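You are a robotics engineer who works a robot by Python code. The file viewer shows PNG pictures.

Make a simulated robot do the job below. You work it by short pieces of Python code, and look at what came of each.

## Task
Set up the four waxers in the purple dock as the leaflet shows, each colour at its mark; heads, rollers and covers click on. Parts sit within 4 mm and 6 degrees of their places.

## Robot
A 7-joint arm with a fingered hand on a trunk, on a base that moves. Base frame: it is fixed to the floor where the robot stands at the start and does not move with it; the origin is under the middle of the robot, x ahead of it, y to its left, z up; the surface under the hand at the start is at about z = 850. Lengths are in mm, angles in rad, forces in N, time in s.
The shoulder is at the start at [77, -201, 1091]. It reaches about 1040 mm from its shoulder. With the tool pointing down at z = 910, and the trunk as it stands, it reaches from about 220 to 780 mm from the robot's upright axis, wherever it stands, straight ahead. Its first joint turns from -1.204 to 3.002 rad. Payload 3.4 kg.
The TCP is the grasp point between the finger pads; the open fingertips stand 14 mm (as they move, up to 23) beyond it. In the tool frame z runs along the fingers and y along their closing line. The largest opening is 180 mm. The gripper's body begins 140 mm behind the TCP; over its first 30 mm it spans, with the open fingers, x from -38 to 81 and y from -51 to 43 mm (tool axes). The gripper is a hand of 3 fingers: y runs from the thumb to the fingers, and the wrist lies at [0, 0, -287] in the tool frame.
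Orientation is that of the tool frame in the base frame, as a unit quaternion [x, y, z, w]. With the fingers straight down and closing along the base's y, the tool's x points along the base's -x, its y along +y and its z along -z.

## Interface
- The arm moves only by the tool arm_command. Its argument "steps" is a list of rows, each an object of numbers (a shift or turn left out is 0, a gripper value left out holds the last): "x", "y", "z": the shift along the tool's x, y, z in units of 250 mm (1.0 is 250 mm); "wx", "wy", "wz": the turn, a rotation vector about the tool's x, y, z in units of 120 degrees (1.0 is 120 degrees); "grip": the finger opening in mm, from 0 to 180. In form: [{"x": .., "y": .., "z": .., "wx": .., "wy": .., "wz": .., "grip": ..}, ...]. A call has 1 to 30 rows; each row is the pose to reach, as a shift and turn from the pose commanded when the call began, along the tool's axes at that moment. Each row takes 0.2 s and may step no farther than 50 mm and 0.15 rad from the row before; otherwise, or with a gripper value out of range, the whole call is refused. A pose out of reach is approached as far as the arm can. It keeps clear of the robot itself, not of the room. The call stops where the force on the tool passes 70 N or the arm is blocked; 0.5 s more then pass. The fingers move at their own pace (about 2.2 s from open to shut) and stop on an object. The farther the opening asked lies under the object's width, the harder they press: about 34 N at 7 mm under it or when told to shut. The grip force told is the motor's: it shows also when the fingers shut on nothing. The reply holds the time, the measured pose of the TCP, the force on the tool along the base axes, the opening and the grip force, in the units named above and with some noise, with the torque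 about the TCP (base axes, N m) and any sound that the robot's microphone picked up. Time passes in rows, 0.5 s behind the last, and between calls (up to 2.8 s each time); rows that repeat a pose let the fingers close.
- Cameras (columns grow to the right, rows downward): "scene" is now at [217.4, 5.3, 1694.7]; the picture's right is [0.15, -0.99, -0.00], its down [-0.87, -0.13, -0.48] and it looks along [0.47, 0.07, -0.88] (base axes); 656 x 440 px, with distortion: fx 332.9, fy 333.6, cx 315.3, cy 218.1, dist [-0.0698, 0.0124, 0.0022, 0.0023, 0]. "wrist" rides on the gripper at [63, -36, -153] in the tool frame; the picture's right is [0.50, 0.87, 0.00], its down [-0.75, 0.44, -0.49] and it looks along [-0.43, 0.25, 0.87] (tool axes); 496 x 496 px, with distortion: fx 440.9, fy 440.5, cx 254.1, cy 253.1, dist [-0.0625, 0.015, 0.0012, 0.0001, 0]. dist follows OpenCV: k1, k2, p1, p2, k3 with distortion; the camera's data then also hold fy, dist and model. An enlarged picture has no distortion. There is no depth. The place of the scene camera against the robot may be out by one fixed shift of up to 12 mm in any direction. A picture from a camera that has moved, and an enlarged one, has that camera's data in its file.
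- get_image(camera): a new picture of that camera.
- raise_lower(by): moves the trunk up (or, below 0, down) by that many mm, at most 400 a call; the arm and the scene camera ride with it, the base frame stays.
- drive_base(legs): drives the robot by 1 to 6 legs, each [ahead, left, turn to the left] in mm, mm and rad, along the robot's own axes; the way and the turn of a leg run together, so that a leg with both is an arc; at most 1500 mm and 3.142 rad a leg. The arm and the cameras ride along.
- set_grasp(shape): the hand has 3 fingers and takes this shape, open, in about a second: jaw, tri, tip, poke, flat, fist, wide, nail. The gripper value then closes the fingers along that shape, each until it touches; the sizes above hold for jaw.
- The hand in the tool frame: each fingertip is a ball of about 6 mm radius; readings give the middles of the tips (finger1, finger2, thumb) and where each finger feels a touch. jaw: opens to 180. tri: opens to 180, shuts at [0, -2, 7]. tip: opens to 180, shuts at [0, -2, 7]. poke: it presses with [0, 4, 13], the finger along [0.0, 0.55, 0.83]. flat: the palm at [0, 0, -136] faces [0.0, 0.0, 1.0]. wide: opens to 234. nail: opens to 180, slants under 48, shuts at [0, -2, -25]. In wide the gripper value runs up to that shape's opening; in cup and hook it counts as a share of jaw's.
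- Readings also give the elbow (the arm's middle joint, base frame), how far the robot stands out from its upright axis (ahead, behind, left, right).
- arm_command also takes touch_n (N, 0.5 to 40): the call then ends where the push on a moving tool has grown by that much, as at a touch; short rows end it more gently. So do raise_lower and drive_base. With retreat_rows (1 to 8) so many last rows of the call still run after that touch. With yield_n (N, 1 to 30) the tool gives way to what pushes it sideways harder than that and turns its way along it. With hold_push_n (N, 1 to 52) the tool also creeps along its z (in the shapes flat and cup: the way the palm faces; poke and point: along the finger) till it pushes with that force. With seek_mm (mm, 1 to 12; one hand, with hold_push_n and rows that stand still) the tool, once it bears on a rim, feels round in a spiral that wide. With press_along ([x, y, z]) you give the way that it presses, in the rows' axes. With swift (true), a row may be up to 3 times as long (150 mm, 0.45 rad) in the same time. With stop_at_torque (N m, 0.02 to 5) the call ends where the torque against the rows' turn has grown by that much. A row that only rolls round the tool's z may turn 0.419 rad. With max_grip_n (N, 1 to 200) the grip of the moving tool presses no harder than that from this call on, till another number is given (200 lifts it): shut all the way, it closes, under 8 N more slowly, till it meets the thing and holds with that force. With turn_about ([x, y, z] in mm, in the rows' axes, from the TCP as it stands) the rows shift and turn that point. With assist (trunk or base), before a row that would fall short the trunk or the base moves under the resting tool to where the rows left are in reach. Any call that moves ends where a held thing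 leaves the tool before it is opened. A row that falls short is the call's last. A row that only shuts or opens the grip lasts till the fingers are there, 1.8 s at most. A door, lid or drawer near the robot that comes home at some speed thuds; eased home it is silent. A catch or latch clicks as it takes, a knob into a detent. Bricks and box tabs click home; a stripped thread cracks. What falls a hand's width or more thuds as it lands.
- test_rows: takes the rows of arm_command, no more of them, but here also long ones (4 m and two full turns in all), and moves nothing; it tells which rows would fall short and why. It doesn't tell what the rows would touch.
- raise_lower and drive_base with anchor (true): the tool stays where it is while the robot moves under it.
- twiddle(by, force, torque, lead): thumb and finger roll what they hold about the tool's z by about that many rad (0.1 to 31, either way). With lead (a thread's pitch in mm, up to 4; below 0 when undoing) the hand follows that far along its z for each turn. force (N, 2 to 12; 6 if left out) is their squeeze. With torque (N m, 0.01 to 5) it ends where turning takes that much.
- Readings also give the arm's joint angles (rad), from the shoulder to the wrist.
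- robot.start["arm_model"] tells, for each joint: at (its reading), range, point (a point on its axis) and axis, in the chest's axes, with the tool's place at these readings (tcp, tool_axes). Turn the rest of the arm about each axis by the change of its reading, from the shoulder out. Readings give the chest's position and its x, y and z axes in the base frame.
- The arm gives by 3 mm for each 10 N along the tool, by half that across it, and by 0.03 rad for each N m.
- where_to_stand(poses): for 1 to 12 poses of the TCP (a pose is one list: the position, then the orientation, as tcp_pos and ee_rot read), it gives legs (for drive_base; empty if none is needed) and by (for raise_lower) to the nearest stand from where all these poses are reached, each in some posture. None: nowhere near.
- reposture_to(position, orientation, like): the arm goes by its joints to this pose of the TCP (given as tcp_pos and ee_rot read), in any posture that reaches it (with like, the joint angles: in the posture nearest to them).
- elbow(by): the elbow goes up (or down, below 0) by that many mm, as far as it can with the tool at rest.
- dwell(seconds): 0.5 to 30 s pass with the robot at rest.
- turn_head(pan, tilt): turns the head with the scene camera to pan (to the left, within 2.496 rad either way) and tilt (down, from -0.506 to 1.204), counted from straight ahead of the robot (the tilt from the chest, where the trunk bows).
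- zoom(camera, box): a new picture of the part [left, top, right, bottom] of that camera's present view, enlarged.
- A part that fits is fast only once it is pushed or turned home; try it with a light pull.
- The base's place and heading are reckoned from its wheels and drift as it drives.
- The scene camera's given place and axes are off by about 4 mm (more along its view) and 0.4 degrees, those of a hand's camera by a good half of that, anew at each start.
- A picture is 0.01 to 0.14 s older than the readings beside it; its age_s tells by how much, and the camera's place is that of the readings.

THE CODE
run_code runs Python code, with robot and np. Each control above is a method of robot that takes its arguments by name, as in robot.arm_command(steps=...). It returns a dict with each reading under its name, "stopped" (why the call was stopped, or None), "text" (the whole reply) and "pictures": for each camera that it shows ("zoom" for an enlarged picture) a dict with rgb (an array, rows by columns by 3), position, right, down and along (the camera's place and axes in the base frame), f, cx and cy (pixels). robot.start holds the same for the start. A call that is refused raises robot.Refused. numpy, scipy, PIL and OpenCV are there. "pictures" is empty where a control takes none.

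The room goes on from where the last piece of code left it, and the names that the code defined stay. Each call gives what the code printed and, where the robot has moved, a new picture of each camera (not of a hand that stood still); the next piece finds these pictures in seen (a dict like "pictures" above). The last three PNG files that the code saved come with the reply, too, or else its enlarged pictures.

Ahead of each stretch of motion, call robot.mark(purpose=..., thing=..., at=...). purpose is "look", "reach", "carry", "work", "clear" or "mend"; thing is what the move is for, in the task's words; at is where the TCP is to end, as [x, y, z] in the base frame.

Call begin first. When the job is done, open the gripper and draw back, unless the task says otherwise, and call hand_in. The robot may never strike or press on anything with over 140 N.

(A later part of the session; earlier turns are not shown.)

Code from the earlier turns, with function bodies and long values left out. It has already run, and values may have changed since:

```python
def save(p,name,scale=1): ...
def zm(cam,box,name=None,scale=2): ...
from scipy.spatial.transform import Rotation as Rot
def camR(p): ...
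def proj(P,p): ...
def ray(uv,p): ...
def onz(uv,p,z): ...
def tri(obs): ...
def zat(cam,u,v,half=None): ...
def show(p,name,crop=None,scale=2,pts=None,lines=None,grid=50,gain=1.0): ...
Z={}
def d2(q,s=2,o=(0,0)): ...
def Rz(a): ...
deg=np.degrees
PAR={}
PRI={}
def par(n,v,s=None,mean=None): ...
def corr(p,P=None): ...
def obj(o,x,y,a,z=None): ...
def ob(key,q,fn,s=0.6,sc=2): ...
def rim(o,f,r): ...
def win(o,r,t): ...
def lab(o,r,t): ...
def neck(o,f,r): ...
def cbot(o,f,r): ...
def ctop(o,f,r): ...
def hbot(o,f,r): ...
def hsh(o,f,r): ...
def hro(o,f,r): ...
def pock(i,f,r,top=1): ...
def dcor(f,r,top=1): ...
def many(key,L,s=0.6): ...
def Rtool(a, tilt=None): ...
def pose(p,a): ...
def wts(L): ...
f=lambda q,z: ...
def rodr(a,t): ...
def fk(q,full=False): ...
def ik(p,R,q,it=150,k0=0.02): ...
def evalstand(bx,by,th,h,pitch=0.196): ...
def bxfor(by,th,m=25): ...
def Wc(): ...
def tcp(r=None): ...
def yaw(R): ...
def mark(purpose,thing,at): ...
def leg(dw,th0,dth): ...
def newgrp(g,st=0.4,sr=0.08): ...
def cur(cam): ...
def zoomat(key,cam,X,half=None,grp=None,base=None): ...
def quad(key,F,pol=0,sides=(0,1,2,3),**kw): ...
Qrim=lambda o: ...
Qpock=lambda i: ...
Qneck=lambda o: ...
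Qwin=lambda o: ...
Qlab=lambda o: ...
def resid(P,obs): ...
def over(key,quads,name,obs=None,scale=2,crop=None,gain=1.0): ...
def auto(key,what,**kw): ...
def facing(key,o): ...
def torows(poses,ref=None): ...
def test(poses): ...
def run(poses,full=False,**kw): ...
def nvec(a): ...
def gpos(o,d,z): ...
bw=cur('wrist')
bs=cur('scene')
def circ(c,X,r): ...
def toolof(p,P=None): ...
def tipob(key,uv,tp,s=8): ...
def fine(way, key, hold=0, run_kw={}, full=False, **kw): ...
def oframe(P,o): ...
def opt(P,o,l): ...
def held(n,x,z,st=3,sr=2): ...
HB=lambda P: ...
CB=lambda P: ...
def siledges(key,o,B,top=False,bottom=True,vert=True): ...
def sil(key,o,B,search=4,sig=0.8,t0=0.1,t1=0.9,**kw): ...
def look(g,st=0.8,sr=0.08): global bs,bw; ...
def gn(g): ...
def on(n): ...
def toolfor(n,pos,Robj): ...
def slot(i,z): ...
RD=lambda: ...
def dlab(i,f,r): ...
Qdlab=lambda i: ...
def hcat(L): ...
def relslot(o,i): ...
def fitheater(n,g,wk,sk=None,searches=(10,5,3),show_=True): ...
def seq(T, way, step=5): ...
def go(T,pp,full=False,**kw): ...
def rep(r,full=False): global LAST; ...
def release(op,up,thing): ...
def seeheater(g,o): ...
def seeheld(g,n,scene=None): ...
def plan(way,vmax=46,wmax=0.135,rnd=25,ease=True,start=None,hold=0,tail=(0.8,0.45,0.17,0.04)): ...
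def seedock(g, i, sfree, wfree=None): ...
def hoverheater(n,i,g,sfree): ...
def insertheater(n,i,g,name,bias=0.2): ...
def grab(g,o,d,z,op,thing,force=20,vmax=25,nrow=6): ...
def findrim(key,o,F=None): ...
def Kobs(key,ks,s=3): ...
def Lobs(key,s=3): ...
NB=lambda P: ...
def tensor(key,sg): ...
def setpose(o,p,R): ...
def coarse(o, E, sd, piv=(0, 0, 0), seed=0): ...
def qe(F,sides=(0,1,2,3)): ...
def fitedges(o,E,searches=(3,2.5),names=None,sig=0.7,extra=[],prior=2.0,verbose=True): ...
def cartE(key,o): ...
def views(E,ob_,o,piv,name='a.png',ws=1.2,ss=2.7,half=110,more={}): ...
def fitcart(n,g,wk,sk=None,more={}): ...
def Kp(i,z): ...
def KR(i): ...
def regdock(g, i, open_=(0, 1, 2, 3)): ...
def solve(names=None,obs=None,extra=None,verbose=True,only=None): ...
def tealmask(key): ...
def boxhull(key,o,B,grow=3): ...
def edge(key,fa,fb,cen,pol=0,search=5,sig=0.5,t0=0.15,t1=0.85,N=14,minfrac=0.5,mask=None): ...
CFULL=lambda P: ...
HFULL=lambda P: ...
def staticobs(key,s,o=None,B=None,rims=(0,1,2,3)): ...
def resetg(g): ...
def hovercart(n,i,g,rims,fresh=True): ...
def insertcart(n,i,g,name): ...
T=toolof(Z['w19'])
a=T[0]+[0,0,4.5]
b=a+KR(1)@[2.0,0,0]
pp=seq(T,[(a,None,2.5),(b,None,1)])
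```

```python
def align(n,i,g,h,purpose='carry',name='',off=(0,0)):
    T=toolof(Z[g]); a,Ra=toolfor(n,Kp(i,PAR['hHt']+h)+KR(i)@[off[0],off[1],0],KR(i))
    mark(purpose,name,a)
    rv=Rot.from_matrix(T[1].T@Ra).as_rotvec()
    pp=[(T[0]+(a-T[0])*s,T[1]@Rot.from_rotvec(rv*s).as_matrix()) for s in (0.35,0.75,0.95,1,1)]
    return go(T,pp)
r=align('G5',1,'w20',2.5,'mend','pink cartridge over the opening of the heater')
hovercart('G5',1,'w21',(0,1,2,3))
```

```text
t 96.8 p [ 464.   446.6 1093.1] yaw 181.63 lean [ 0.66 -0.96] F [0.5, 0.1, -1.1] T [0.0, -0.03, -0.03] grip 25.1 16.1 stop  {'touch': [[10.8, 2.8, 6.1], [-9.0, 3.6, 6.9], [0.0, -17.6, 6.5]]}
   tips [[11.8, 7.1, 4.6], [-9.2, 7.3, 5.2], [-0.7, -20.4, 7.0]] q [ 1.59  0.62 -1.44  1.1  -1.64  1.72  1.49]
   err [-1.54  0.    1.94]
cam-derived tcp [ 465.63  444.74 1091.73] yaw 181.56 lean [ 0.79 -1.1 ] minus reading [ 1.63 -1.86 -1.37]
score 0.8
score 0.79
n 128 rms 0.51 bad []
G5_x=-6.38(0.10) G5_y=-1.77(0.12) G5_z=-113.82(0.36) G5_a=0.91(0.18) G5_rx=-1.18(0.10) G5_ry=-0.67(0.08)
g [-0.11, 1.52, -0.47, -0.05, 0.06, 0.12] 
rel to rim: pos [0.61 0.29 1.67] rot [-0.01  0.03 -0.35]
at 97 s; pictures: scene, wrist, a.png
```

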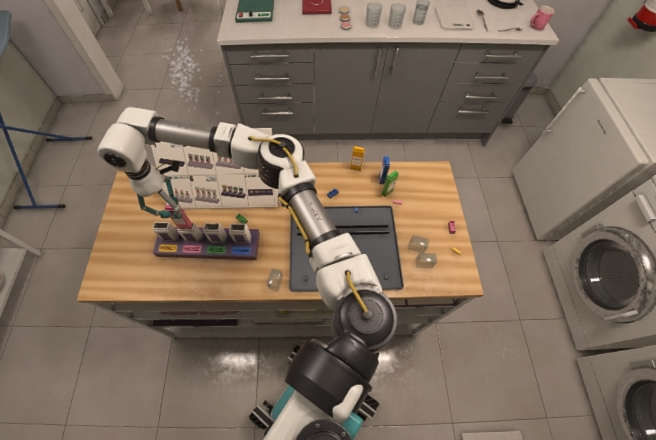

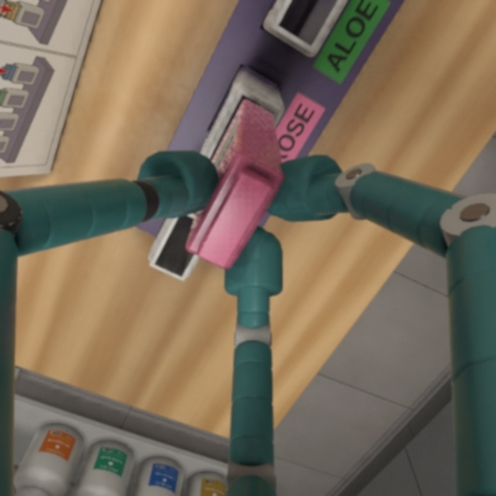

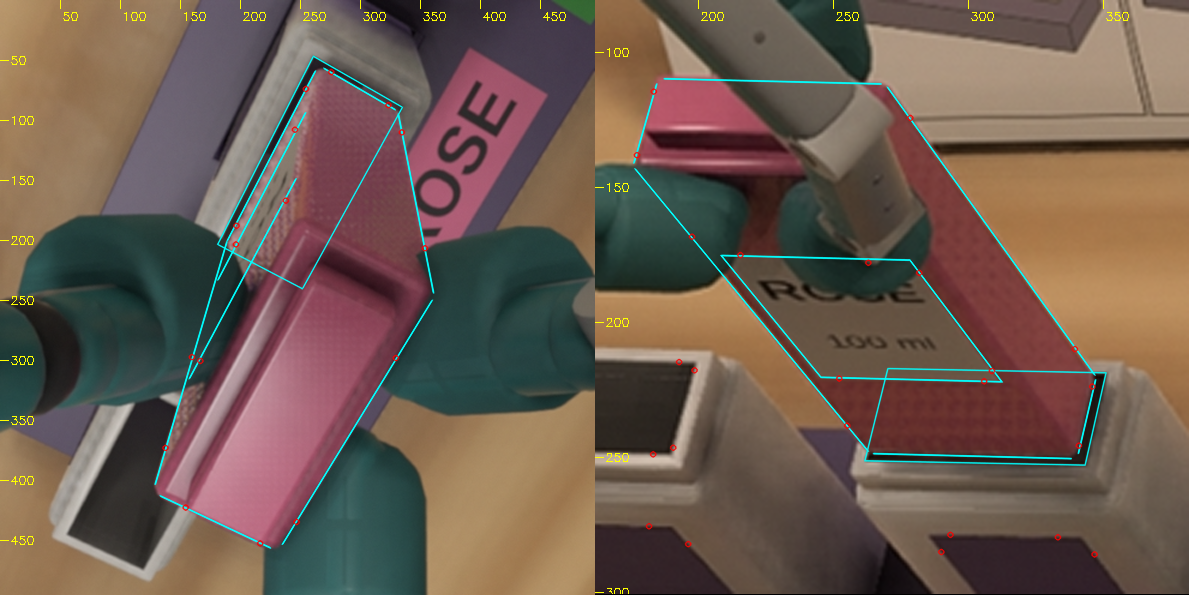

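```python
def insertcart(n,i,g,name,gain=0.7):
    T=toolof(Z[g]); H=PAR['hHt']; p,R=oframe(PAR,n+'@'+g); rel=KR(i).T@(p-Kp(i,H)); keep=KR(i)@np.r_[rel[:2]*(1-gain),0]
    a,Ra=toolfor(n,Kp(i,H+min(rel[2]-0.5,5))+keep,KR(i)); m,_=toolfor(n,Kp(i,H-6)+keep,KR(i)); b,_=toolfor(n,Kp(i,2),KR(i))
    mark('carry',name,b+[0,0,6])
    z0=tcp()[0][2]; h=rel[2]+H
    r=go(T,seq(T,[(a,Ra,3),(m,Ra,3),(b,Ra,10)]),touch_n=4); d=h-(z0-tcp()[0][2]); print('bottom above heater base',d); return d
d=insertcart('G5',1,'w21','pink cartridge into the heater at the ROSE mark')
look('w22'); zoomat('S22','scene',Kp(1,110),None,None,bs); show(Z['S22'],'a.png',crop=(180,80,480,380),scale=2.5)
```

```text
t 102.4 p [464.2 448.2 989.1] yaw 182.27 lean [ 0.67 -0.96] F [-0.2, 0.0, -1.4] T [-0.03, 0.01, -0.01] grip 25.5 16.4 stop stopped in row 15: the force on the tool changed by as much as was asked; the commanded pose now lies on the r {'touch': [[10.9, 2.0, 6.2], [-8.8, 2.6, 7.2], [0.8, -16.8, 6.7]]}
   tips [[10.7, 5.7, 4.7], [-9.2, 7.3, 5.2], [-0.7, -20.4, 7.0]] q [ 1.45  0.62 -1.47  1.09 -1.69  1.57  1.48]
   err [-0.46  1.3   5.96]
bottom above heater base 7.961271292494672
cam-derived tcp [465.8  447.13 988.36] yaw 182.08 lean [ 0.77 -1.09] minus reading [ 1.6  -1.07 -0.74]
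at 102 s; pictures: scene, wrist, a.png
```

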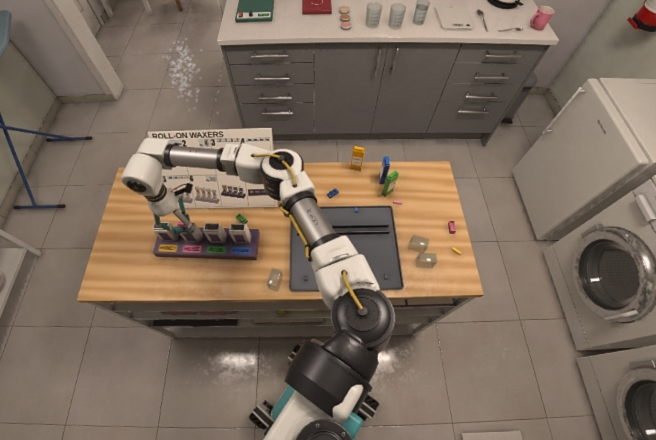

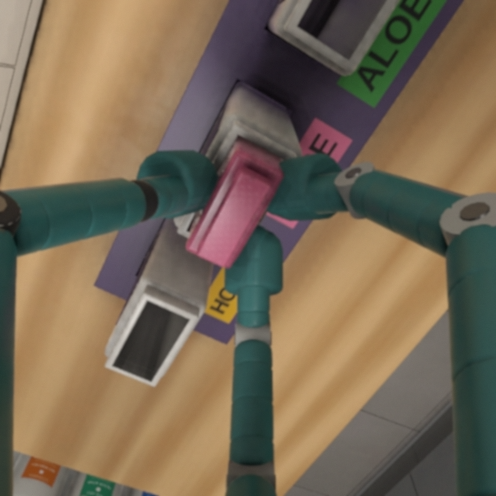

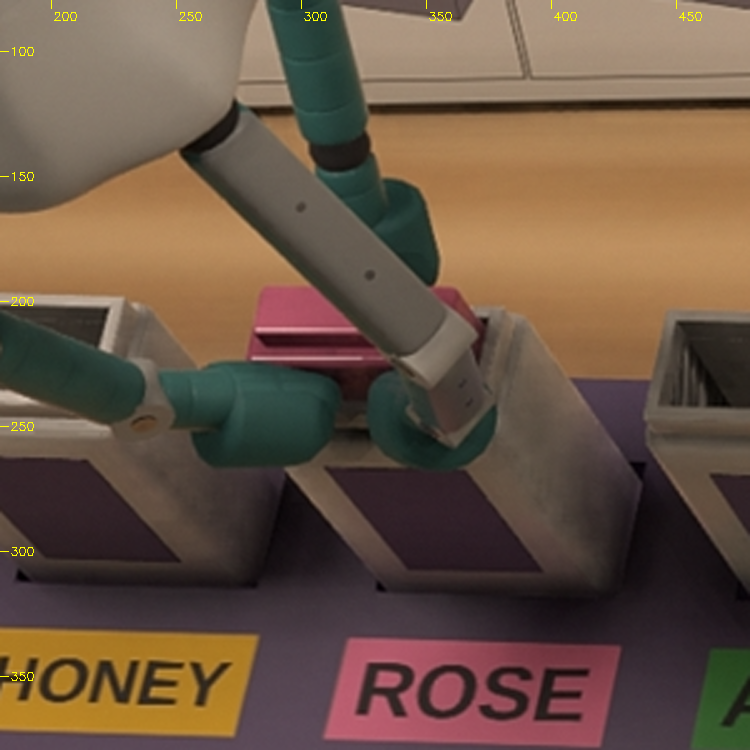

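```python
def seecart(g,o):
    look(g); k=g+'_C'; zoomat(k,'wrist',opt(PAR,o,[0,0,92]),85,g,bw)
    print('score',coarse(o,{k:cartE(k,o)},[1.8,1.8,0,0,0,1.0]))
    E={k:cartE(k,o)}; ob_=fitedges(o,E,names=on(o)+['g%s_tz'%g]); views(E,ob_,o,[0,0,50],ws=1)
def seeinserted(g,i,c):
    newgrp('S'+g+'i',1.5,0.1); k='S'+g+'i'; zoomat(k,'scene',Kp(i,90)+[0,-20 if i<2 else 20,0],None,k,bs)
    if c+'_x' not in PAR:
        p=Kp(i,9); obj(c,p[0],p[1],PAR['K%d_a'%i],p[2]-PAR['zt'])
    st=staticobs(k,4,c,CFULL,[j for j in range(4) if j!=i]); solve(gn(k),st,verbose=False)
    E={k:siledges(k,c,CB,top=True,bottom=False,vert=False)+siledges(k,c,NB,top=True,bottom=False,vert=False)}
    return k,E,st
p0,R0=tcp()
release(50,45,'pink cartridge in its heater')
g=gpos('Cb',5.5,1017); mark('reach','blue AZULENE cartridge',gpos('Cb',5.5,968.5))
r=run(plan([(p0+[0,0,40],None,50),(p0+[15,-35,62],Rtool(178),50),(g+[-22,30,20],PAR['Cb_a'],52),(g,None,52)],rnd=35))
seecart('w23','Cb')
k,E,st=seeinserted('w23',1,'I1'); over(k,E[k]+[Qneck('I1')],'b.png',scale=3,crop=(200,100,450,320))
```

```text
t 104.0 p [466.2 446.8 986.4] yaw 182.11 lean [ 0.67 -1.12] F [1.2, 0.0, -0.5] T [0.0, 0.0, 0.03] grip 50.9 0.2 stop  {'mean force': [0.09, -0.05, 0.08]}
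   tips [[27.8, 16.1, 7.1], [-28.1, 16.2, 6.7], [0.7, -31.5, 8.0]] q [ 1.45  0.63 -1.47  1.09 -1.69  1.56  1.48]
t 108.9 p [ 789.1 -214.4 1018.8] yaw 92.98 lean [ 0.   -0.11] F [1.0, -0.1, 0.5] T [-0.02, 0.0, -0.03] grip 52.5 0.0 stop  
   tips [[28.2, 15.8, 7.5], [-28.1, 16.2, 6.7], [0.2, -32.4, 7.5]] q [ 1.38  1.78 -1.51  0.95 -1.47  1.48  1.74]
   err [-3.19 -0.91  1.8 ] [-0.11 -0.    0.01]
cam-derived tcp [ 790.08 -214.91 1019.57] yaw 92.96 lean [ 0.05 -0.12] minus reading [ 0.98 -0.51  0.77]
score 0.91
n 16 rms 1.4 bad [(4, 'w23_C', 3.2), (5, 'w23_C', 3.3)]
Cb_x=791.43(0.12) Cb_y=-218.95(0.07) Cb_a=93.62(0.17)
at 109 s; pictures: scene, wrist, a.png, b.png
```

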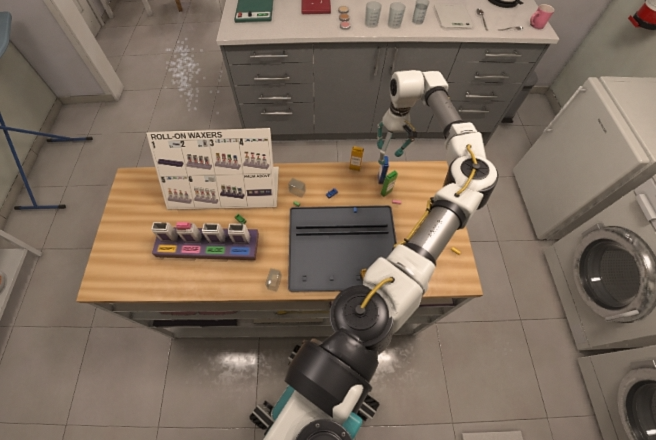

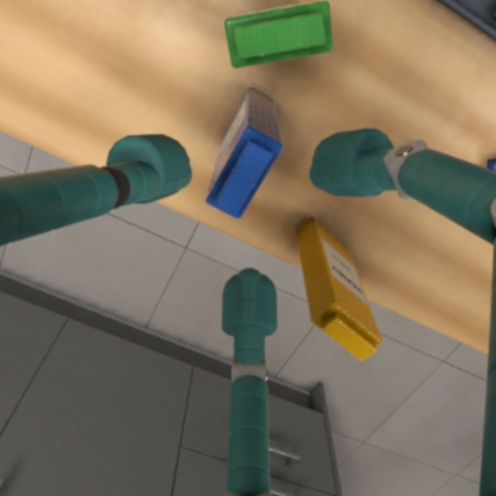

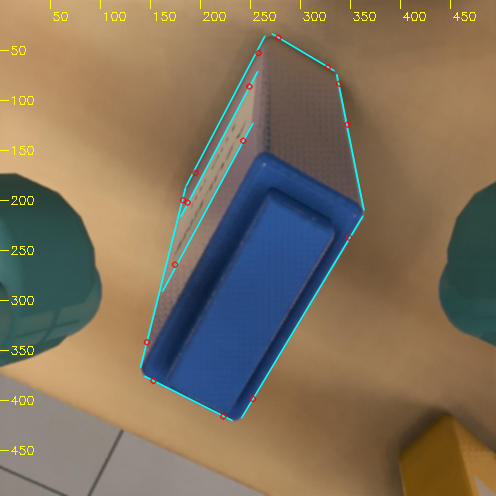

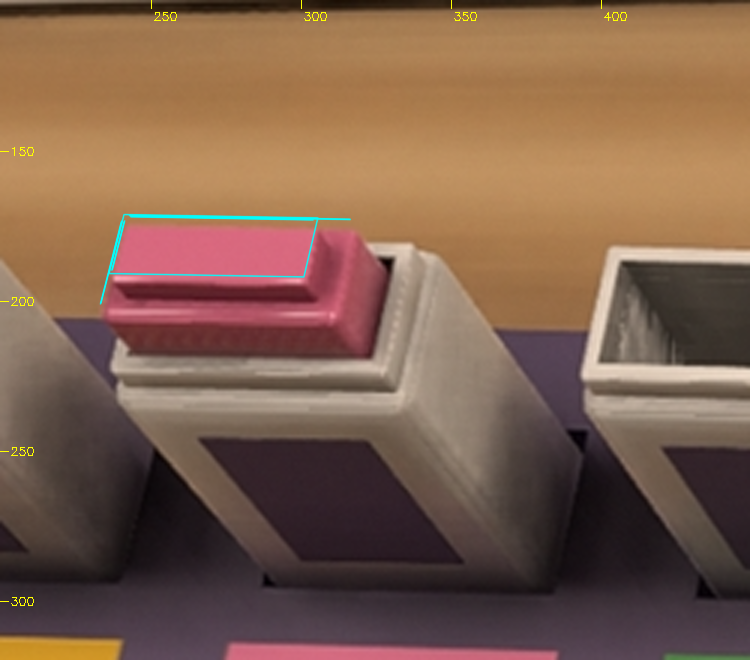

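```python
def seeheldcart(g,n):
    look(g); zoomat(g+'_G','wrist',opt(PAR,n+'@'+g,[0,0,85]),100,g,bw); return fitcart(n,g,g+'_G')
r=grab('w23','Cb',5.5,968.5,50,'blue AZULENE cartridge',force=16)
held('G6',-2.5,-115); PAR['G6_ry']=-2.5; o=seeheldcart('w24','G6')
```

```text
t 110.4 p [ 790.5 -210.9  968.9] yaw 93.44 lean [ 0.12 -0.11] F [0.3, 0.1, -0.3] T [0.01, -0.03, -0.01] grip 50.0 0.1 stop  
   tips [[27.1, 16.0, 7.0], [-27.0, 16.7, 7.5], [-0.5, -31.6, 6.8]] q [ 1.33  1.75 -1.65  0.93 -1.35  1.34  1.72]
   err [0.39 2.05 0.54]
t 112.8 p [ 791.2 -212.5  966.9] yaw 93.32 lean [ 0.12 -0.23] F [0.0, 0.2, 0.0] T [0.03, 0.01, 0.01] grip 20.6 16.2 stop  {'mean force': [0.14, 0.16, 0.28], 'touch': [[5.9, 3.0, 4.8], [-1.4, 3.3, 7.5], [1.5, -17.6, 6.7]]}
   tips [[8.4, 5.1, 5.2], [-1.9, 6.7, 6.0], [-0.2, -22.3, 6.8]] q [ 1.33  1.75 -1.65  0.93 -1.35  1.34  1.72]
cam-derived tcp [ 792.03 -212.45  968.22] yaw 93.40 lean [-0.04 -0.2 ] minus reading [0.83 0.05 1.32]
score 0.74
n 12 rms 1.09 bad []
G6_x=-4.52(0.12) G6_y=2.44(0.19) G6_z=-115.22(0.83) G6_a=5.45(0.19) G6_rx=1.35(0.22) G6_ry=-2.65(0.10)
at 113 s; pictures: scene, wrist, a.png
```

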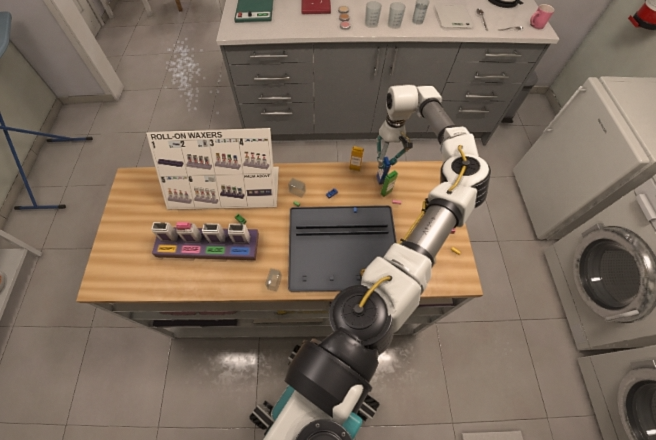

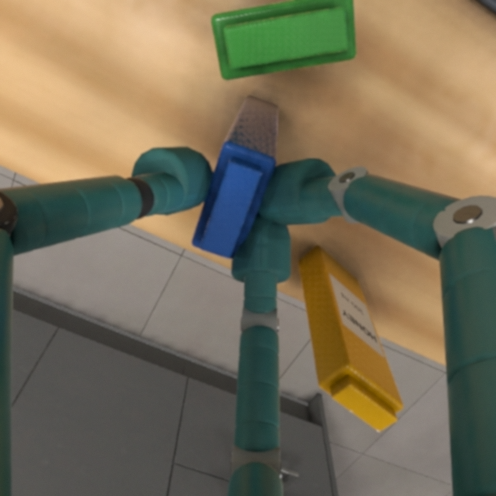

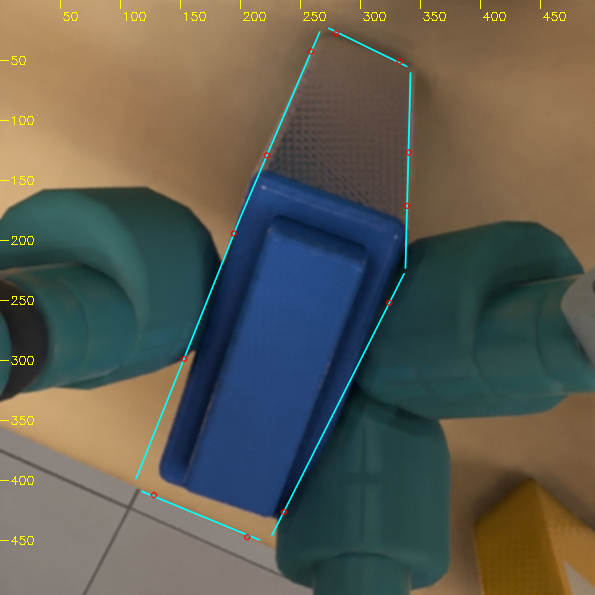

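```python
def fitcart(n,g,wk,sk=None,more={},sd=(1.5,2.5,0.8,1.2,1.5,4)):
    o=n+'@'+g; mk=lambda:{k:cartE(k,o) for k in (wk,sk) if k}
    print('score',coarse(o,mk(),sd,(0,0,110)),coarse(o,mk(),np.array(sd)/2,(0,0,110))); E=mk(); ob_=fitedges(o,E); views(E,ob_,o,[0,0,50],more=more); return ob_
PAR.update(G6_a=10,G6_y=3,G6_rx=0,G6_z=-115); o=fitcart('G6','w24','w24_G')
```

```text
score 0.91 0.91
n 12 rms 0.77 bad []
G6_x=-2.23(0.20) G6_y=2.52(0.13) G6_z=-113.78(0.46) G6_a=10.66(0.17) G6_rx=-0.67(0.12) G6_ry=-3.88(0.10)
at 113 s; pictures: a.png
```

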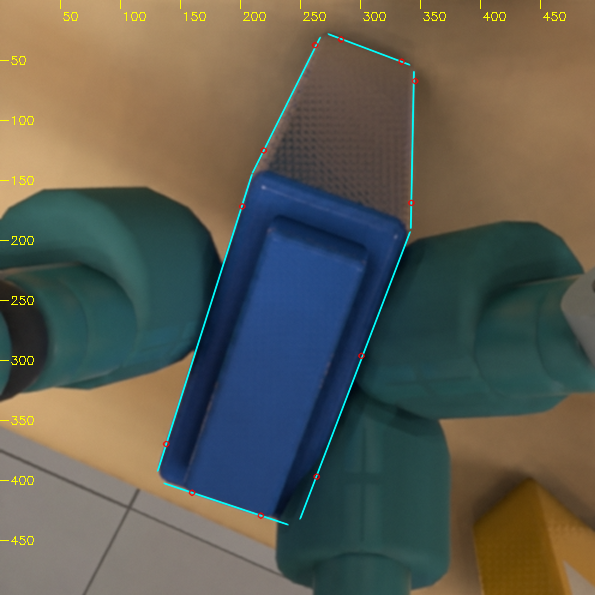

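```python
def hovercart(n,i,g,rims,fresh=True,wide=1.0,others=()):
    o=n+'@'+g; wk,dk,sk=g+'_G',g+'_D','S'+g
    if fresh:
        look(g); newgrp('S'+g,1.5,0.1)
        zoomat(dk,'wrist',Kp(i,100)+RD()@[5,15 if i<3 else -15,0],100 if i<3 else 140,g,bw); zoomat(sk,'scene',Kp(i,125)+[0,-20 if i<2 else 20,0],None,'S'+g,bs); zoomat(wk,'wrist',opt(PAR,o,[0,0,80]),105,g,bw)
    resetg(g); resetg('S'+g)
    s1=coarse(o,{wk:cartE(wk,o)},np.array([1.2,1.2,0.6,1.2,1.5,2])*wide,(0,0,110))
    for s in (8,3):
        st=staticobs(dk,s,o,CFULL,rims)+staticobs(sk,min(s,4),o,CFULL,rims); solve(gn(g)+gn('S'+g),st,verbose=False)
    mk=lambda:{k:cartE(k,o) for k in (wk,sk)}
    print('score',s1,coarse(o,mk(),[0.6,0.6,0.8,0.7,0.7,0.8],(0,0,110))); E=mk()
    K='K%d'%i
    for k in on(K): PRI[k]=(PAR[k],0.4)
    ob_=fitedges(o,E,names=on(n)+gn(g)+gn('S'+g)+on(K),extra=st)
    p,R=oframe(PAR,o); rel=KR(i).T@(p-Kp(i,PAR['hHt'])); rot=deg(Rot.from_matrix(KR(i).T@R).as_rotvec())
    print('g',[round(PAR[k],2) for k in gn(g)],'\nrel to rim: pos',rel,'rot',rot)
    views(E,ob_+st,o,[0,0,50],more={k:[Qrim(K)] for k in E},ws=1,ss=2.25); return rel,rot
p0,R0=tcp(); ph,Rh=toolfor('G6',Kp(3,110+13),KR(3))
mark('carry','blue cartridge into the heater at the AZULENE mark',ph-[0,0,115])
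r=run(plan([(p0+[0,0,70],None),(p0+[-25,45,140],None),(ph+[20,-45,20],Rh),(ph,Rh)],rnd=40))
rel,rot=hovercart('G6',3,'w25',(0,2,3),wide=1.5)
```

```text
t 117.9 p [ 471.   277.7 1106.7] yaw 171.73 lean [ 3.85 -0.6 ] F [-0.3, 0.0, -1.7] T [0.03, -0.01, 0.01] grip 21.0 16.1 stop  {'touch': [[6.1, 1.7, 5.6], [0.1, 1.7, 7.8], [0.7, -20.0, 6.8]]}
   tips [[8.2, 3.2, 4.6], [-0.5, 3.4, 6.3], [0.8, -22.6, 7.0]] q [ 1.51  1.05 -1.28  1.69 -1.65  1.82  1.81]
   err [-1.55 -1.01  4.86] [ 0.62 -0.11  0.02]
cam-derived tcp [ 472.31  276.7  1108.01] yaw 171.87 lean [ 3.88 -0.7 ] minus reading [ 1.31 -1.    1.31]
score 0.9 0.82
n 104 rms 0.43 bad []
G6_x=-6.51(0.14) G6_y=2.60(0.13) G6_z=-116.31(0.41) G6_a=9.62(0.17) G6_rx=0.16(0.11) G6_ry=-2.24(0.08)
g [-1.2, 0.09, -0.75, 0.01, 0.04, -0.0] 
rel to rim: pos [-2.94  1.68 15.88] rot [ 0.59  1.58 -0.9 ]
at 118 s; pictures: scene, wrist, a.png
```

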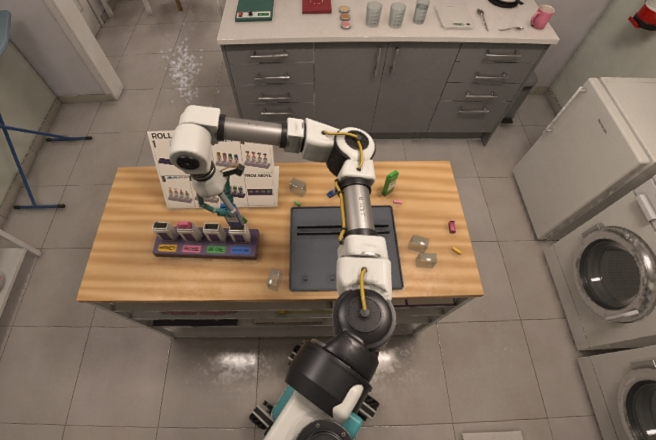

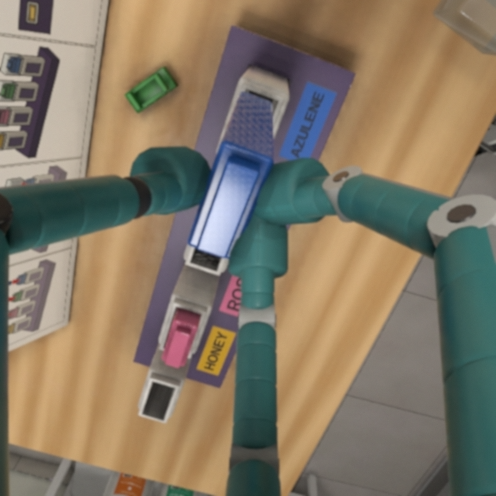

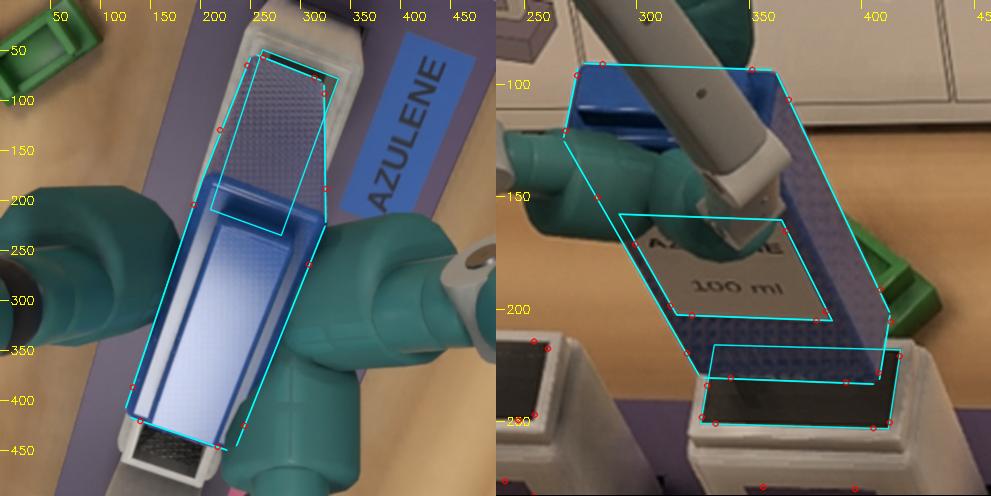

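```python
r=align('G6',3,'w25',3.5,'carry','blue cartridge into the heater at the AZULENE mark')
rel,rot=hovercart('G6',3,'w26',(0,2,3))
if np.abs(rel[:2]).max()<1.3 and rel[2]>0.8 and np.abs(rot).max()<1.5:
    d=insertcart('G6',3,'w26','blue cartridge into the heater at the AZULENE mark',gain=0.9)
```

```text
t 118.9 p [ 469.8  277.2 1094.9] yaw 172.78 lean [ 1.93 -0.28] F [-0.9, -0.2, -1.0] T [0.01, 0.01, 0.02] grip 21.5 15.8 stop  {'touch': [[5.6, 1.5, 6.4], [-0.2, 1.1, 8.2], [0.9, -20.1, 6.9]]}
   tips [[8.2, 3.2, 4.6], [-0.5, 3.4, 6.3], [0.8, -22.6, 7.0]] q [ 1.48  1.06 -1.28  1.68 -1.64  1.79  1.78]
   err [-1.36 -0.8   0.2 ]
cam-derived tcp [ 472.12  276.7  1094.1 ] yaw 172.75 lean [ 2.01 -0.36] minus reading [ 2.32 -0.5  -0.8 ]
score 0.91 0.84
n 98 rms 0.57 bad [(9, 'w26_G', 3.1)]
G6_x=-6.64(0.16) G6_y=2.33(0.13) G6_z=-116.33(0.42) G6_a=9.94(0.18) G6_rx=-0.03(0.12) G6_ry=-2.25(0.09)
g [-0.71, 0.27, 0.52, -0.03, 0.03, -0.01] 
rel to rim: pos [0.2  0.54 2.74] rot [ 0.07 -0.25  0.22]
t 124.5 p [470.2 277.5 988.8] yaw 172.78 lean [ 2.34 -0.23] F [-1.0, 0.1, -0.6] T [0.01, 0.06, 0.03] grip 21.6 16.3 stop stopped in row 15: the force on the tool changed by as much as was asked; the commanded pose now lies on the r {'touch': [[7.0, 0.4, 6.3], [-0.5, 0.9, 7.7], [0.5, -20.8, 7.2]]}
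   tips [[7.4, 1.2, 4.7], [0.7, 4.1, 6.1], [0.1, -23.8, 7.3]] q [ 1.31  1.07 -1.33  1.69 -1.74  1.6   1.78]
   err [ 0.72 -0.12  4.97]
bottom above heater base 6.930472582910198
at 125 s; pictures: scene, wrist, a.png
```

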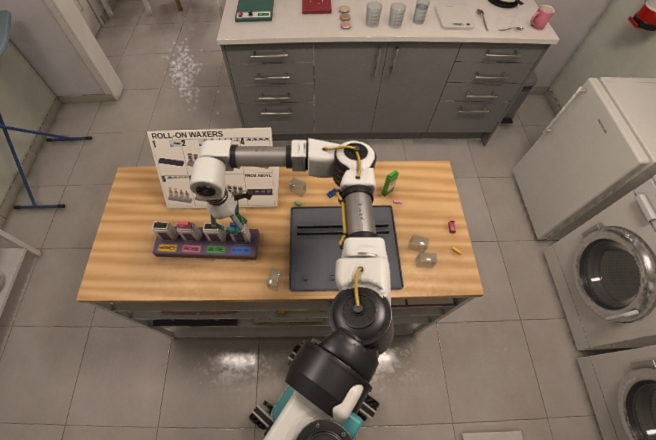

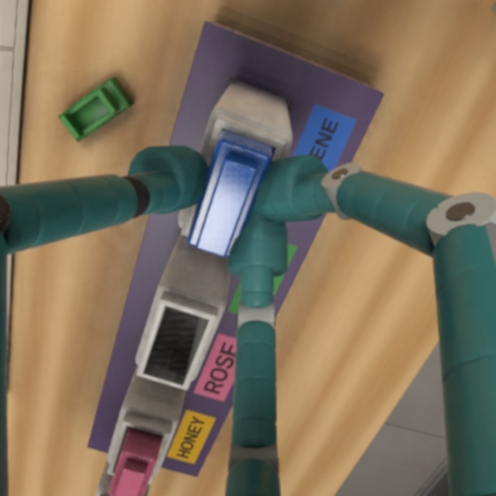

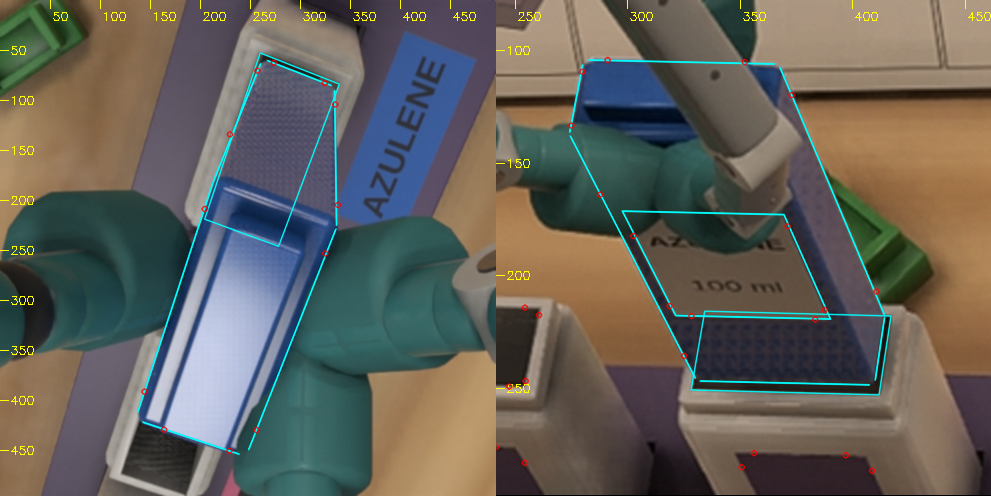

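```python
p0,R0=tcp()
release(50,45,'blue cartridge in its heater')
g=gpos('Cg',5.5,1017); mark('reach','green ALOE cartridge',gpos('Cg',5.5,968))
r=run(plan([(p0+[0,0,36],None,50),(p0+[15,-35,54],Rtool(176),50),(g+[-18,32,18],PAR['Cg_a'],52),(g,None,52)],rnd=35))
seecart('w27','Cg')
```

```text
t 126.1 p [469.8 277.8 988.3] yaw 172.78 lean [ 2.34 -0.23] F [-0.9, 0.4, 0.1] T [-0.02, 0.01, 0.0] grip 52.7 0.0 stop  {'mean force': [-0.18, 0.33, 0.44]}
   tips [[26.9, 15.9, 6.4], [-28.0, 16.0, 7.0], [-0.1, -32.7, 7.2]] q [ 1.31  1.07 -1.33  1.69 -1.74  1.6   1.78]
t 130.7 p [ 727.5 -242.7 1016.9] yaw 221.95 lean [-0.06  0.15] F [0.3, -0.3, -0.3] T [0.01, 0.01, 0.02] grip 52.3 0.0 stop  
   tips [[28.1, 16.5, 7.0], [-28.0, 16.0, 7.0], [0.3, -32.6, 7.4]] q [ 1.31  1.97 -1.53  1.23 -1.4   1.41 -0.44]
   err [-0.81  0.58 -0.1 ] [ 0.15  0.06 -0.11]
cam-derived tcp [ 728.76 -244.75 1016.3 ] yaw 221.97 lean [0.04 0.12] minus reading [ 1.26 -2.05 -0.6 ]
score 0.96
n 16 rms 1.32 bad []
Cg_x=735.31(0.12) Cg_y=-238.49(0.08) Cg_a=222.72(0.17)
at 131 s; pictures: scene, wrist, a.png
```

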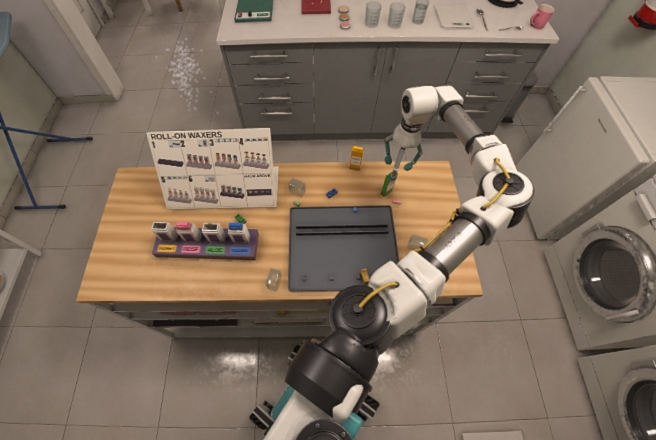

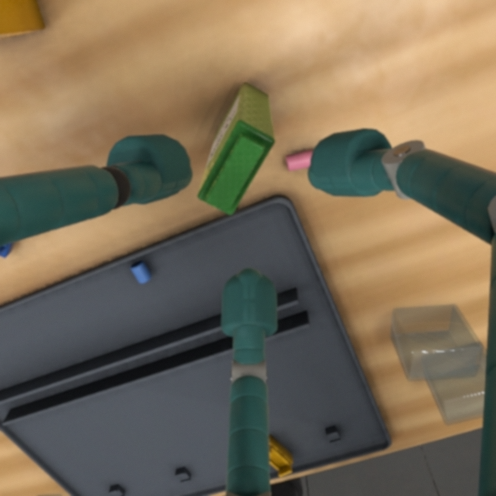

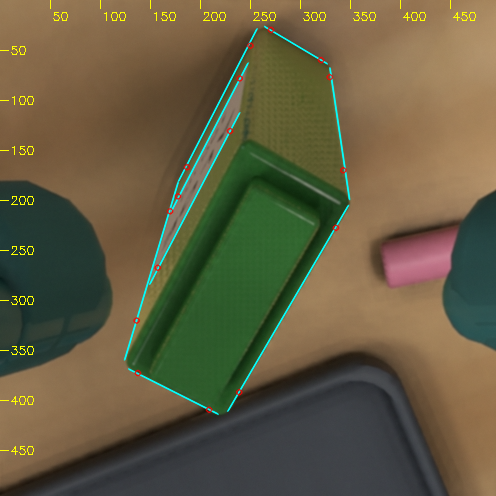

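```python
zoomat('w27_rb','wrist',(646,-128,860),41,'w27',bw); zoomat('w27_cov','wrist',(480,-355,880),70,'w27',bw)
r=grab('w27','Cg',5.5,967.5,50,'green ALOE cartridge',force=10)
held('G7',-2,-114); PAR['G7_ry']=-2.5; o=seeheldcart('w28','G7')
```

```text
t 132.1 p [ 730.3 -241.9  967.6] yaw 222.46 lean [-0.16  0.2 ] F [-0.8, 0.5, -0.2] T [0.01, -0.02, 0.01] grip 50.3 0.1 stop  
   tips [[26.7, 15.9, 8.2], [-26.9, 16.0, 7.1], [-0.4, -31.3, 7.0]] q [ 1.32  1.94 -1.66  1.2  -1.36  1.3  -0.46]
   err [ 0.29 -1.73  0.09]
t 134.4 p [ 730.4 -241.9  967.2] yaw 222.46 lean [-0.16  0.2 ] F [0.4, -0.5, -0.2] T [0.0, -0.01, 0.06] grip 22.9 10.2 stop  {'mean force': [-0.13, 0.0, -0.04], 'touch': [[7.9, 2.7, 4.3], [-6.8, 3.3, 5.7], [-0.3, -17.3, 6.8]]}
   tips [[7.7, 6.5, 4.7], [-5.9, 6.6, 6.4], [0.6, -20.6, 6.5]] q [ 1.32  1.94 -1.66  1.2  -1.36  1.29 -0.46]
cam-derived tcp [ 732.26 -241.07  966.8 ] yaw 222.37 lean [-0.02  0.21] minus reading [ 1.86  0.83 -0.4 ]
score 0.9 0.92
n 10 rms 1.26 bad [(8, 'w28_G', 3.6)]
G7_x=-2.52(0.14) G7_y=2.11(0.17) G7_z=-114.64(0.81) G7_a=3.09(0.21) G7_rx=0.65(0.20) G7_ry=-2.86(0.10)
at 134 s; pictures: scene, wrist, a.png
```

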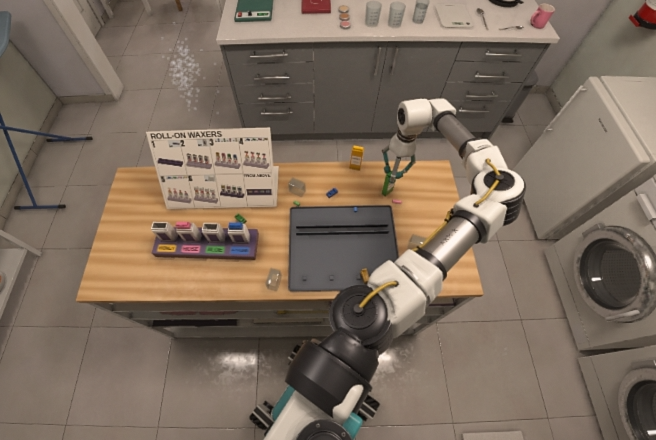

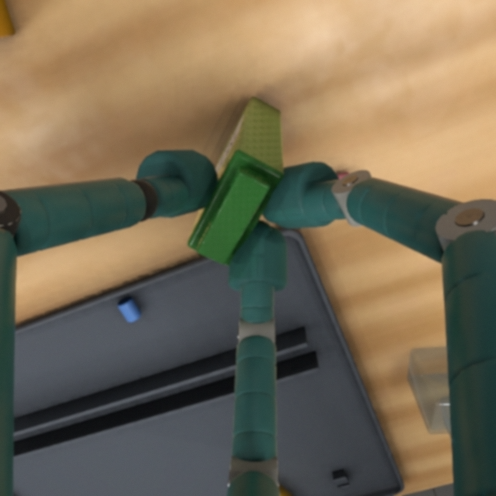

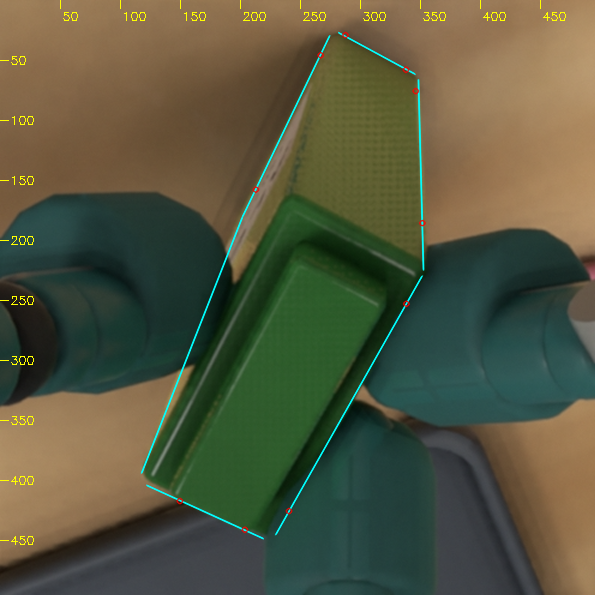

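```python
PAR['G7_z']=-116; PAR['G7_x']=-4.5; PAR['G7_ry']=-2.4
p0,R0=tcp(); ph,Rh=toolfor('G7',Kp(2,110+13),KR(2))
mark('carry','green cartridge into the heater at the ALOE mark',ph-[0,0,115])
r=run(plan([(p0+[0,0,60],None),(p0+[-20,50,135],None),(ph+[50,-45,32],Rh),(ph+[6,-4,14],Rh),(ph,Rh)],rnd=35),max_grip_n=15)
rel,rot=hovercart('G7',2,'w29',(0,2),wide=1.5)
```

```text
t 139.2 p [ 467.2  361.9 1100.2] yaw 179.50 lean [2.43 0.48] F [0.0, 0.0, 0.2] T [0.04, 0.0, 0.01] grip 23.4 14.3 stop  {'touch': [[7.6, 1.2, 6.5], [-6.3, 0.8, 7.4], [0.6, -19.1, 7.4]]}
   tips [[7.5, 4.0, 4.7], [-6.1, 5.3, 5.9], [0.4, -21.6, 6.5]] q [ 1.49  0.85 -1.25  1.45 -1.71  1.8   1.63]
   err [-1.38  1.91 -3.74] [-0.15 -0.03  0.35]
cam-derived tcp [ 467.87  361.17 1099.9 ] yaw 179.40 lean [2.4  0.41] minus reading [ 0.67 -0.73 -0.3 ]
score 0.88 0.8
n 118 rms 0.49 bad []
G7_x=-5.60(0.11) G7_y=0.35(0.15) G7_z=-117.65(0.57) G7_a=2.44(0.19) G7_rx=0.24(0.14) G7_ry=-2.80(0.08)
g [-0.43, 0.49, 0.19, -0.04, -0.05, 0.06] 
rel to rim: pos [-0.33 -2.95  7.17] rot [-0.17 -0.35 -0.36]
at 139 s; pictures: scene, wrist, a.png
```

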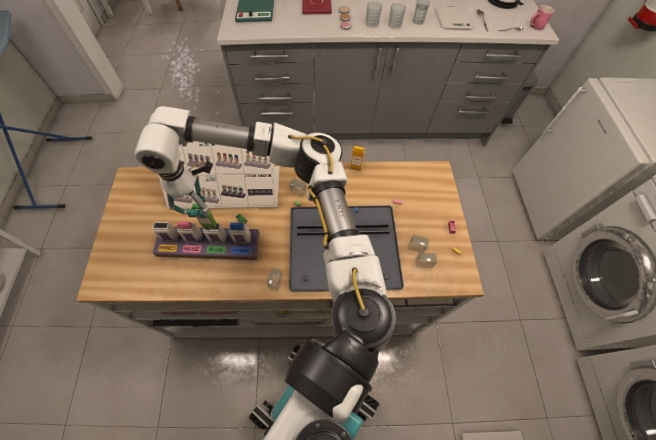

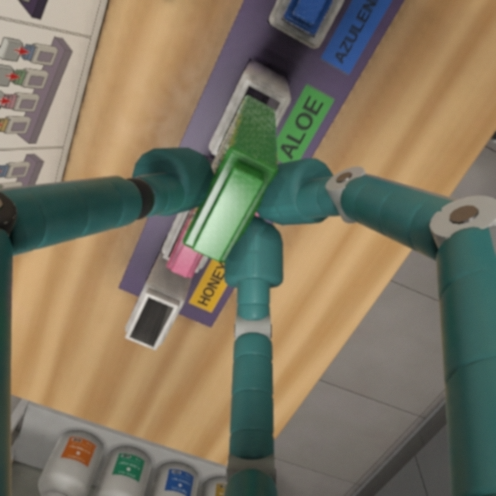

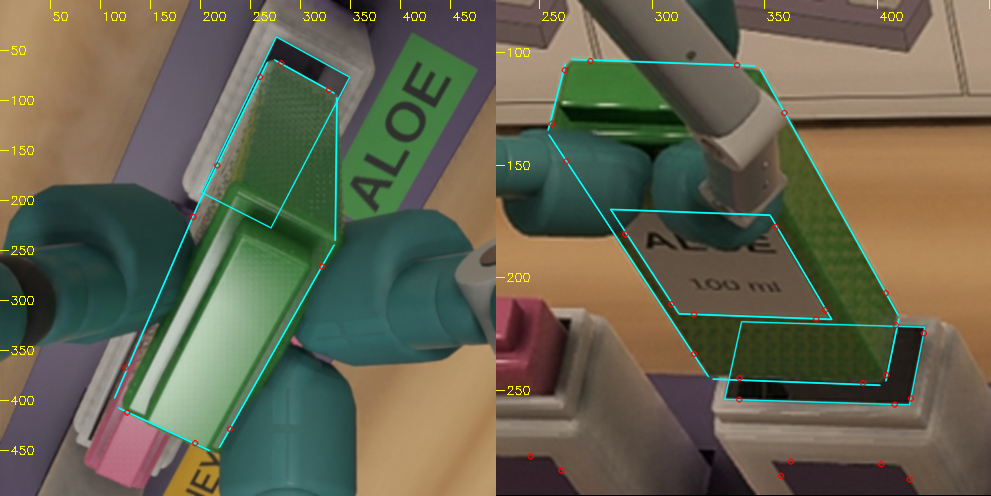

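```python
r=align('G7',2,'w29',3.2,'carry','green cartridge into the heater at the ALOE mark')
rel,rot=hovercart('G7',2,'w30',(0,2))
if np.abs(rel[:2]).max()<1.3 and rel[2]>0.8 and np.abs(rot).max()<1.5:
    d=insertcart('G7',2,'w30','green cartridge into the heater at the ALOE mark',gain=0.9)
```

```text
t 140.4 p [ 464.8  357.5 1097.1] yaw 179.50 lean [2.68 0.56] F [0.4, 0.6, -1.6] T [0.0, 0.0, -0.02] grip 25.0 15.0 stop  {'touch': [[7.9, 1.0, 6.6], [-5.8, 0.9, 6.6], [-0.1, -19.0, 5.3]]}
   tips [[7.5, 4.0, 4.7], [-4.4, 5.0, 5.2], [-0.2, -22.0, 5.3]] q [ 1.48  0.86 -1.25  1.48 -1.71  1.8   1.64]
   err [-1.45 -1.7   0.94]
cam-derived tcp [ 467.17  358.09 1096.14] yaw 179.57 lean [3.02 0.46] minus reading [ 2.37  0.59 -0.96]
score 0.83 0.79
n 116 rms 0.6 bad []
G7_x=-7.28(0.11) G7_y=2.48(0.13) G7_z=-116.97(0.51) G7_a=2.42(0.19) G7_rx=1.27(0.13) G7_ry=-1.84(0.07)
g [-1.87, -0.49, 0.02, -0.06, 0.05, -0.02] 
rel to rim: pos [-0.47  3.34  4.04] rot [ 0.9   1.09 -0.37]
at 140 s; pictures: scene, wrist, a.png
```

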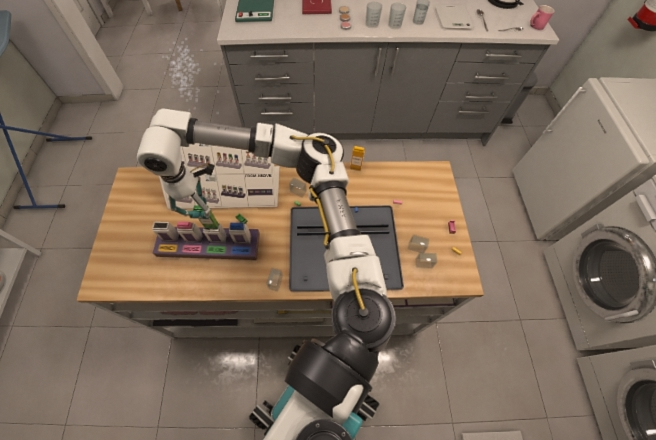

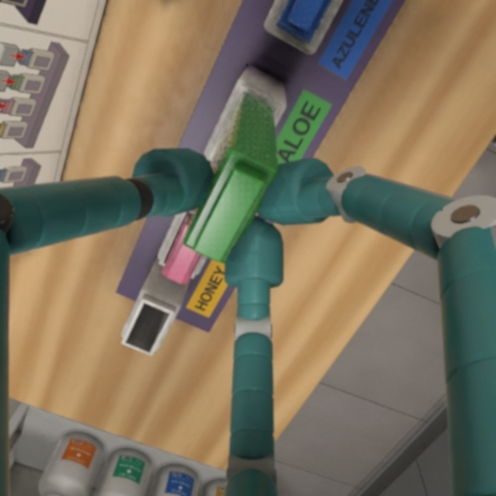

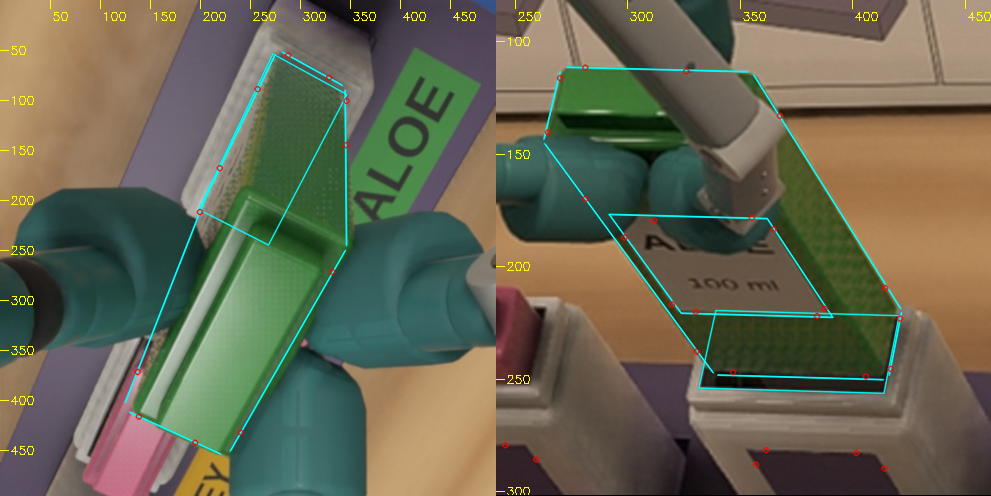

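```python
r=align('G7',2,'w30',2.8,'carry','green cartridge into the heater at the ALOE mark')
rel,rot=hovercart('G7',2,'w31',(0,2))
if np.abs(rel[:2]).max()<1.3 and rel[2]>0.8 and np.abs(rot).max()<1.5:
    d=insertcart('G7',2,'w31','green cartridge into the heater at the ALOE mark',gain=0.9)
```

```text
t 141.4 p [ 466.6  360.  1094.2] yaw 179.99 lean [1.7  0.89] F [0.3, 0.0, -1.1] T [-0.01, 0.01, 0.0] grip 25.0 15.1 stop  {'touch': [[8.2, 0.9, 6.2], [-5.6, 0.8, 6.9], [0.3, -19.2, 6.3]]}
   tips [[7.5, 4.0, 4.7], [-4.4, 5.0, 5.2], [-0.2, -22.0, 5.3]] q [ 1.48  0.87 -1.25  1.46 -1.71  1.79  1.62]
   err [ 0.12  0.99 -1.91]
cam-derived tcp [ 468.67  358.66 1094.53] yaw 179.94 lean [2.06 0.84] minus reading [ 2.07 -1.34  0.33]
score 0.83 0.78
n 108 rms 0.55 bad [(7, 'w31_G', 3.5)]
G7_x=-6.54(0.25) G7_y=1.59(0.14) G7_z=-116.89(0.57) G7_a=2.24(0.25) G7_rx=0.76(0.15) G7_ry=-2.22(0.13)
g [-1.18, -0.24, -0.02, -0.01, 0.03, 0.01] 
rel to rim: pos [-0.15  0.63  2.29] rot [-0.08 -0.18 -0.18]
t 147.1 p [466.4 360.7 987.4] yaw 179.99 lean [1.86 0.89] F [-1.2, -0.4, -1.5] T [0.01, 0.03, -0.01] grip 25.2 14.7 stop stopped in row 15: the force on the tool changed by as much as was asked; the commanded pose now lies on the r {'touch': [[7.7, 1.7, 5.9], [-6.4, 0.6, 7.0], [0.4, -18.6, 6.3]]}
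   tips [[7.5, 4.0, 4.7], [-4.4, 5.0, 5.2], [-0.2, -22.0, 5.3]] q [ 1.32  0.87 -1.29  1.46 -1.78  1.62  1.62]
   err [ 0.36 -0.04  3.81]
bottom above heater base 5.774871819454148
at 147 s; pictures: scene, wrist, a.png
```

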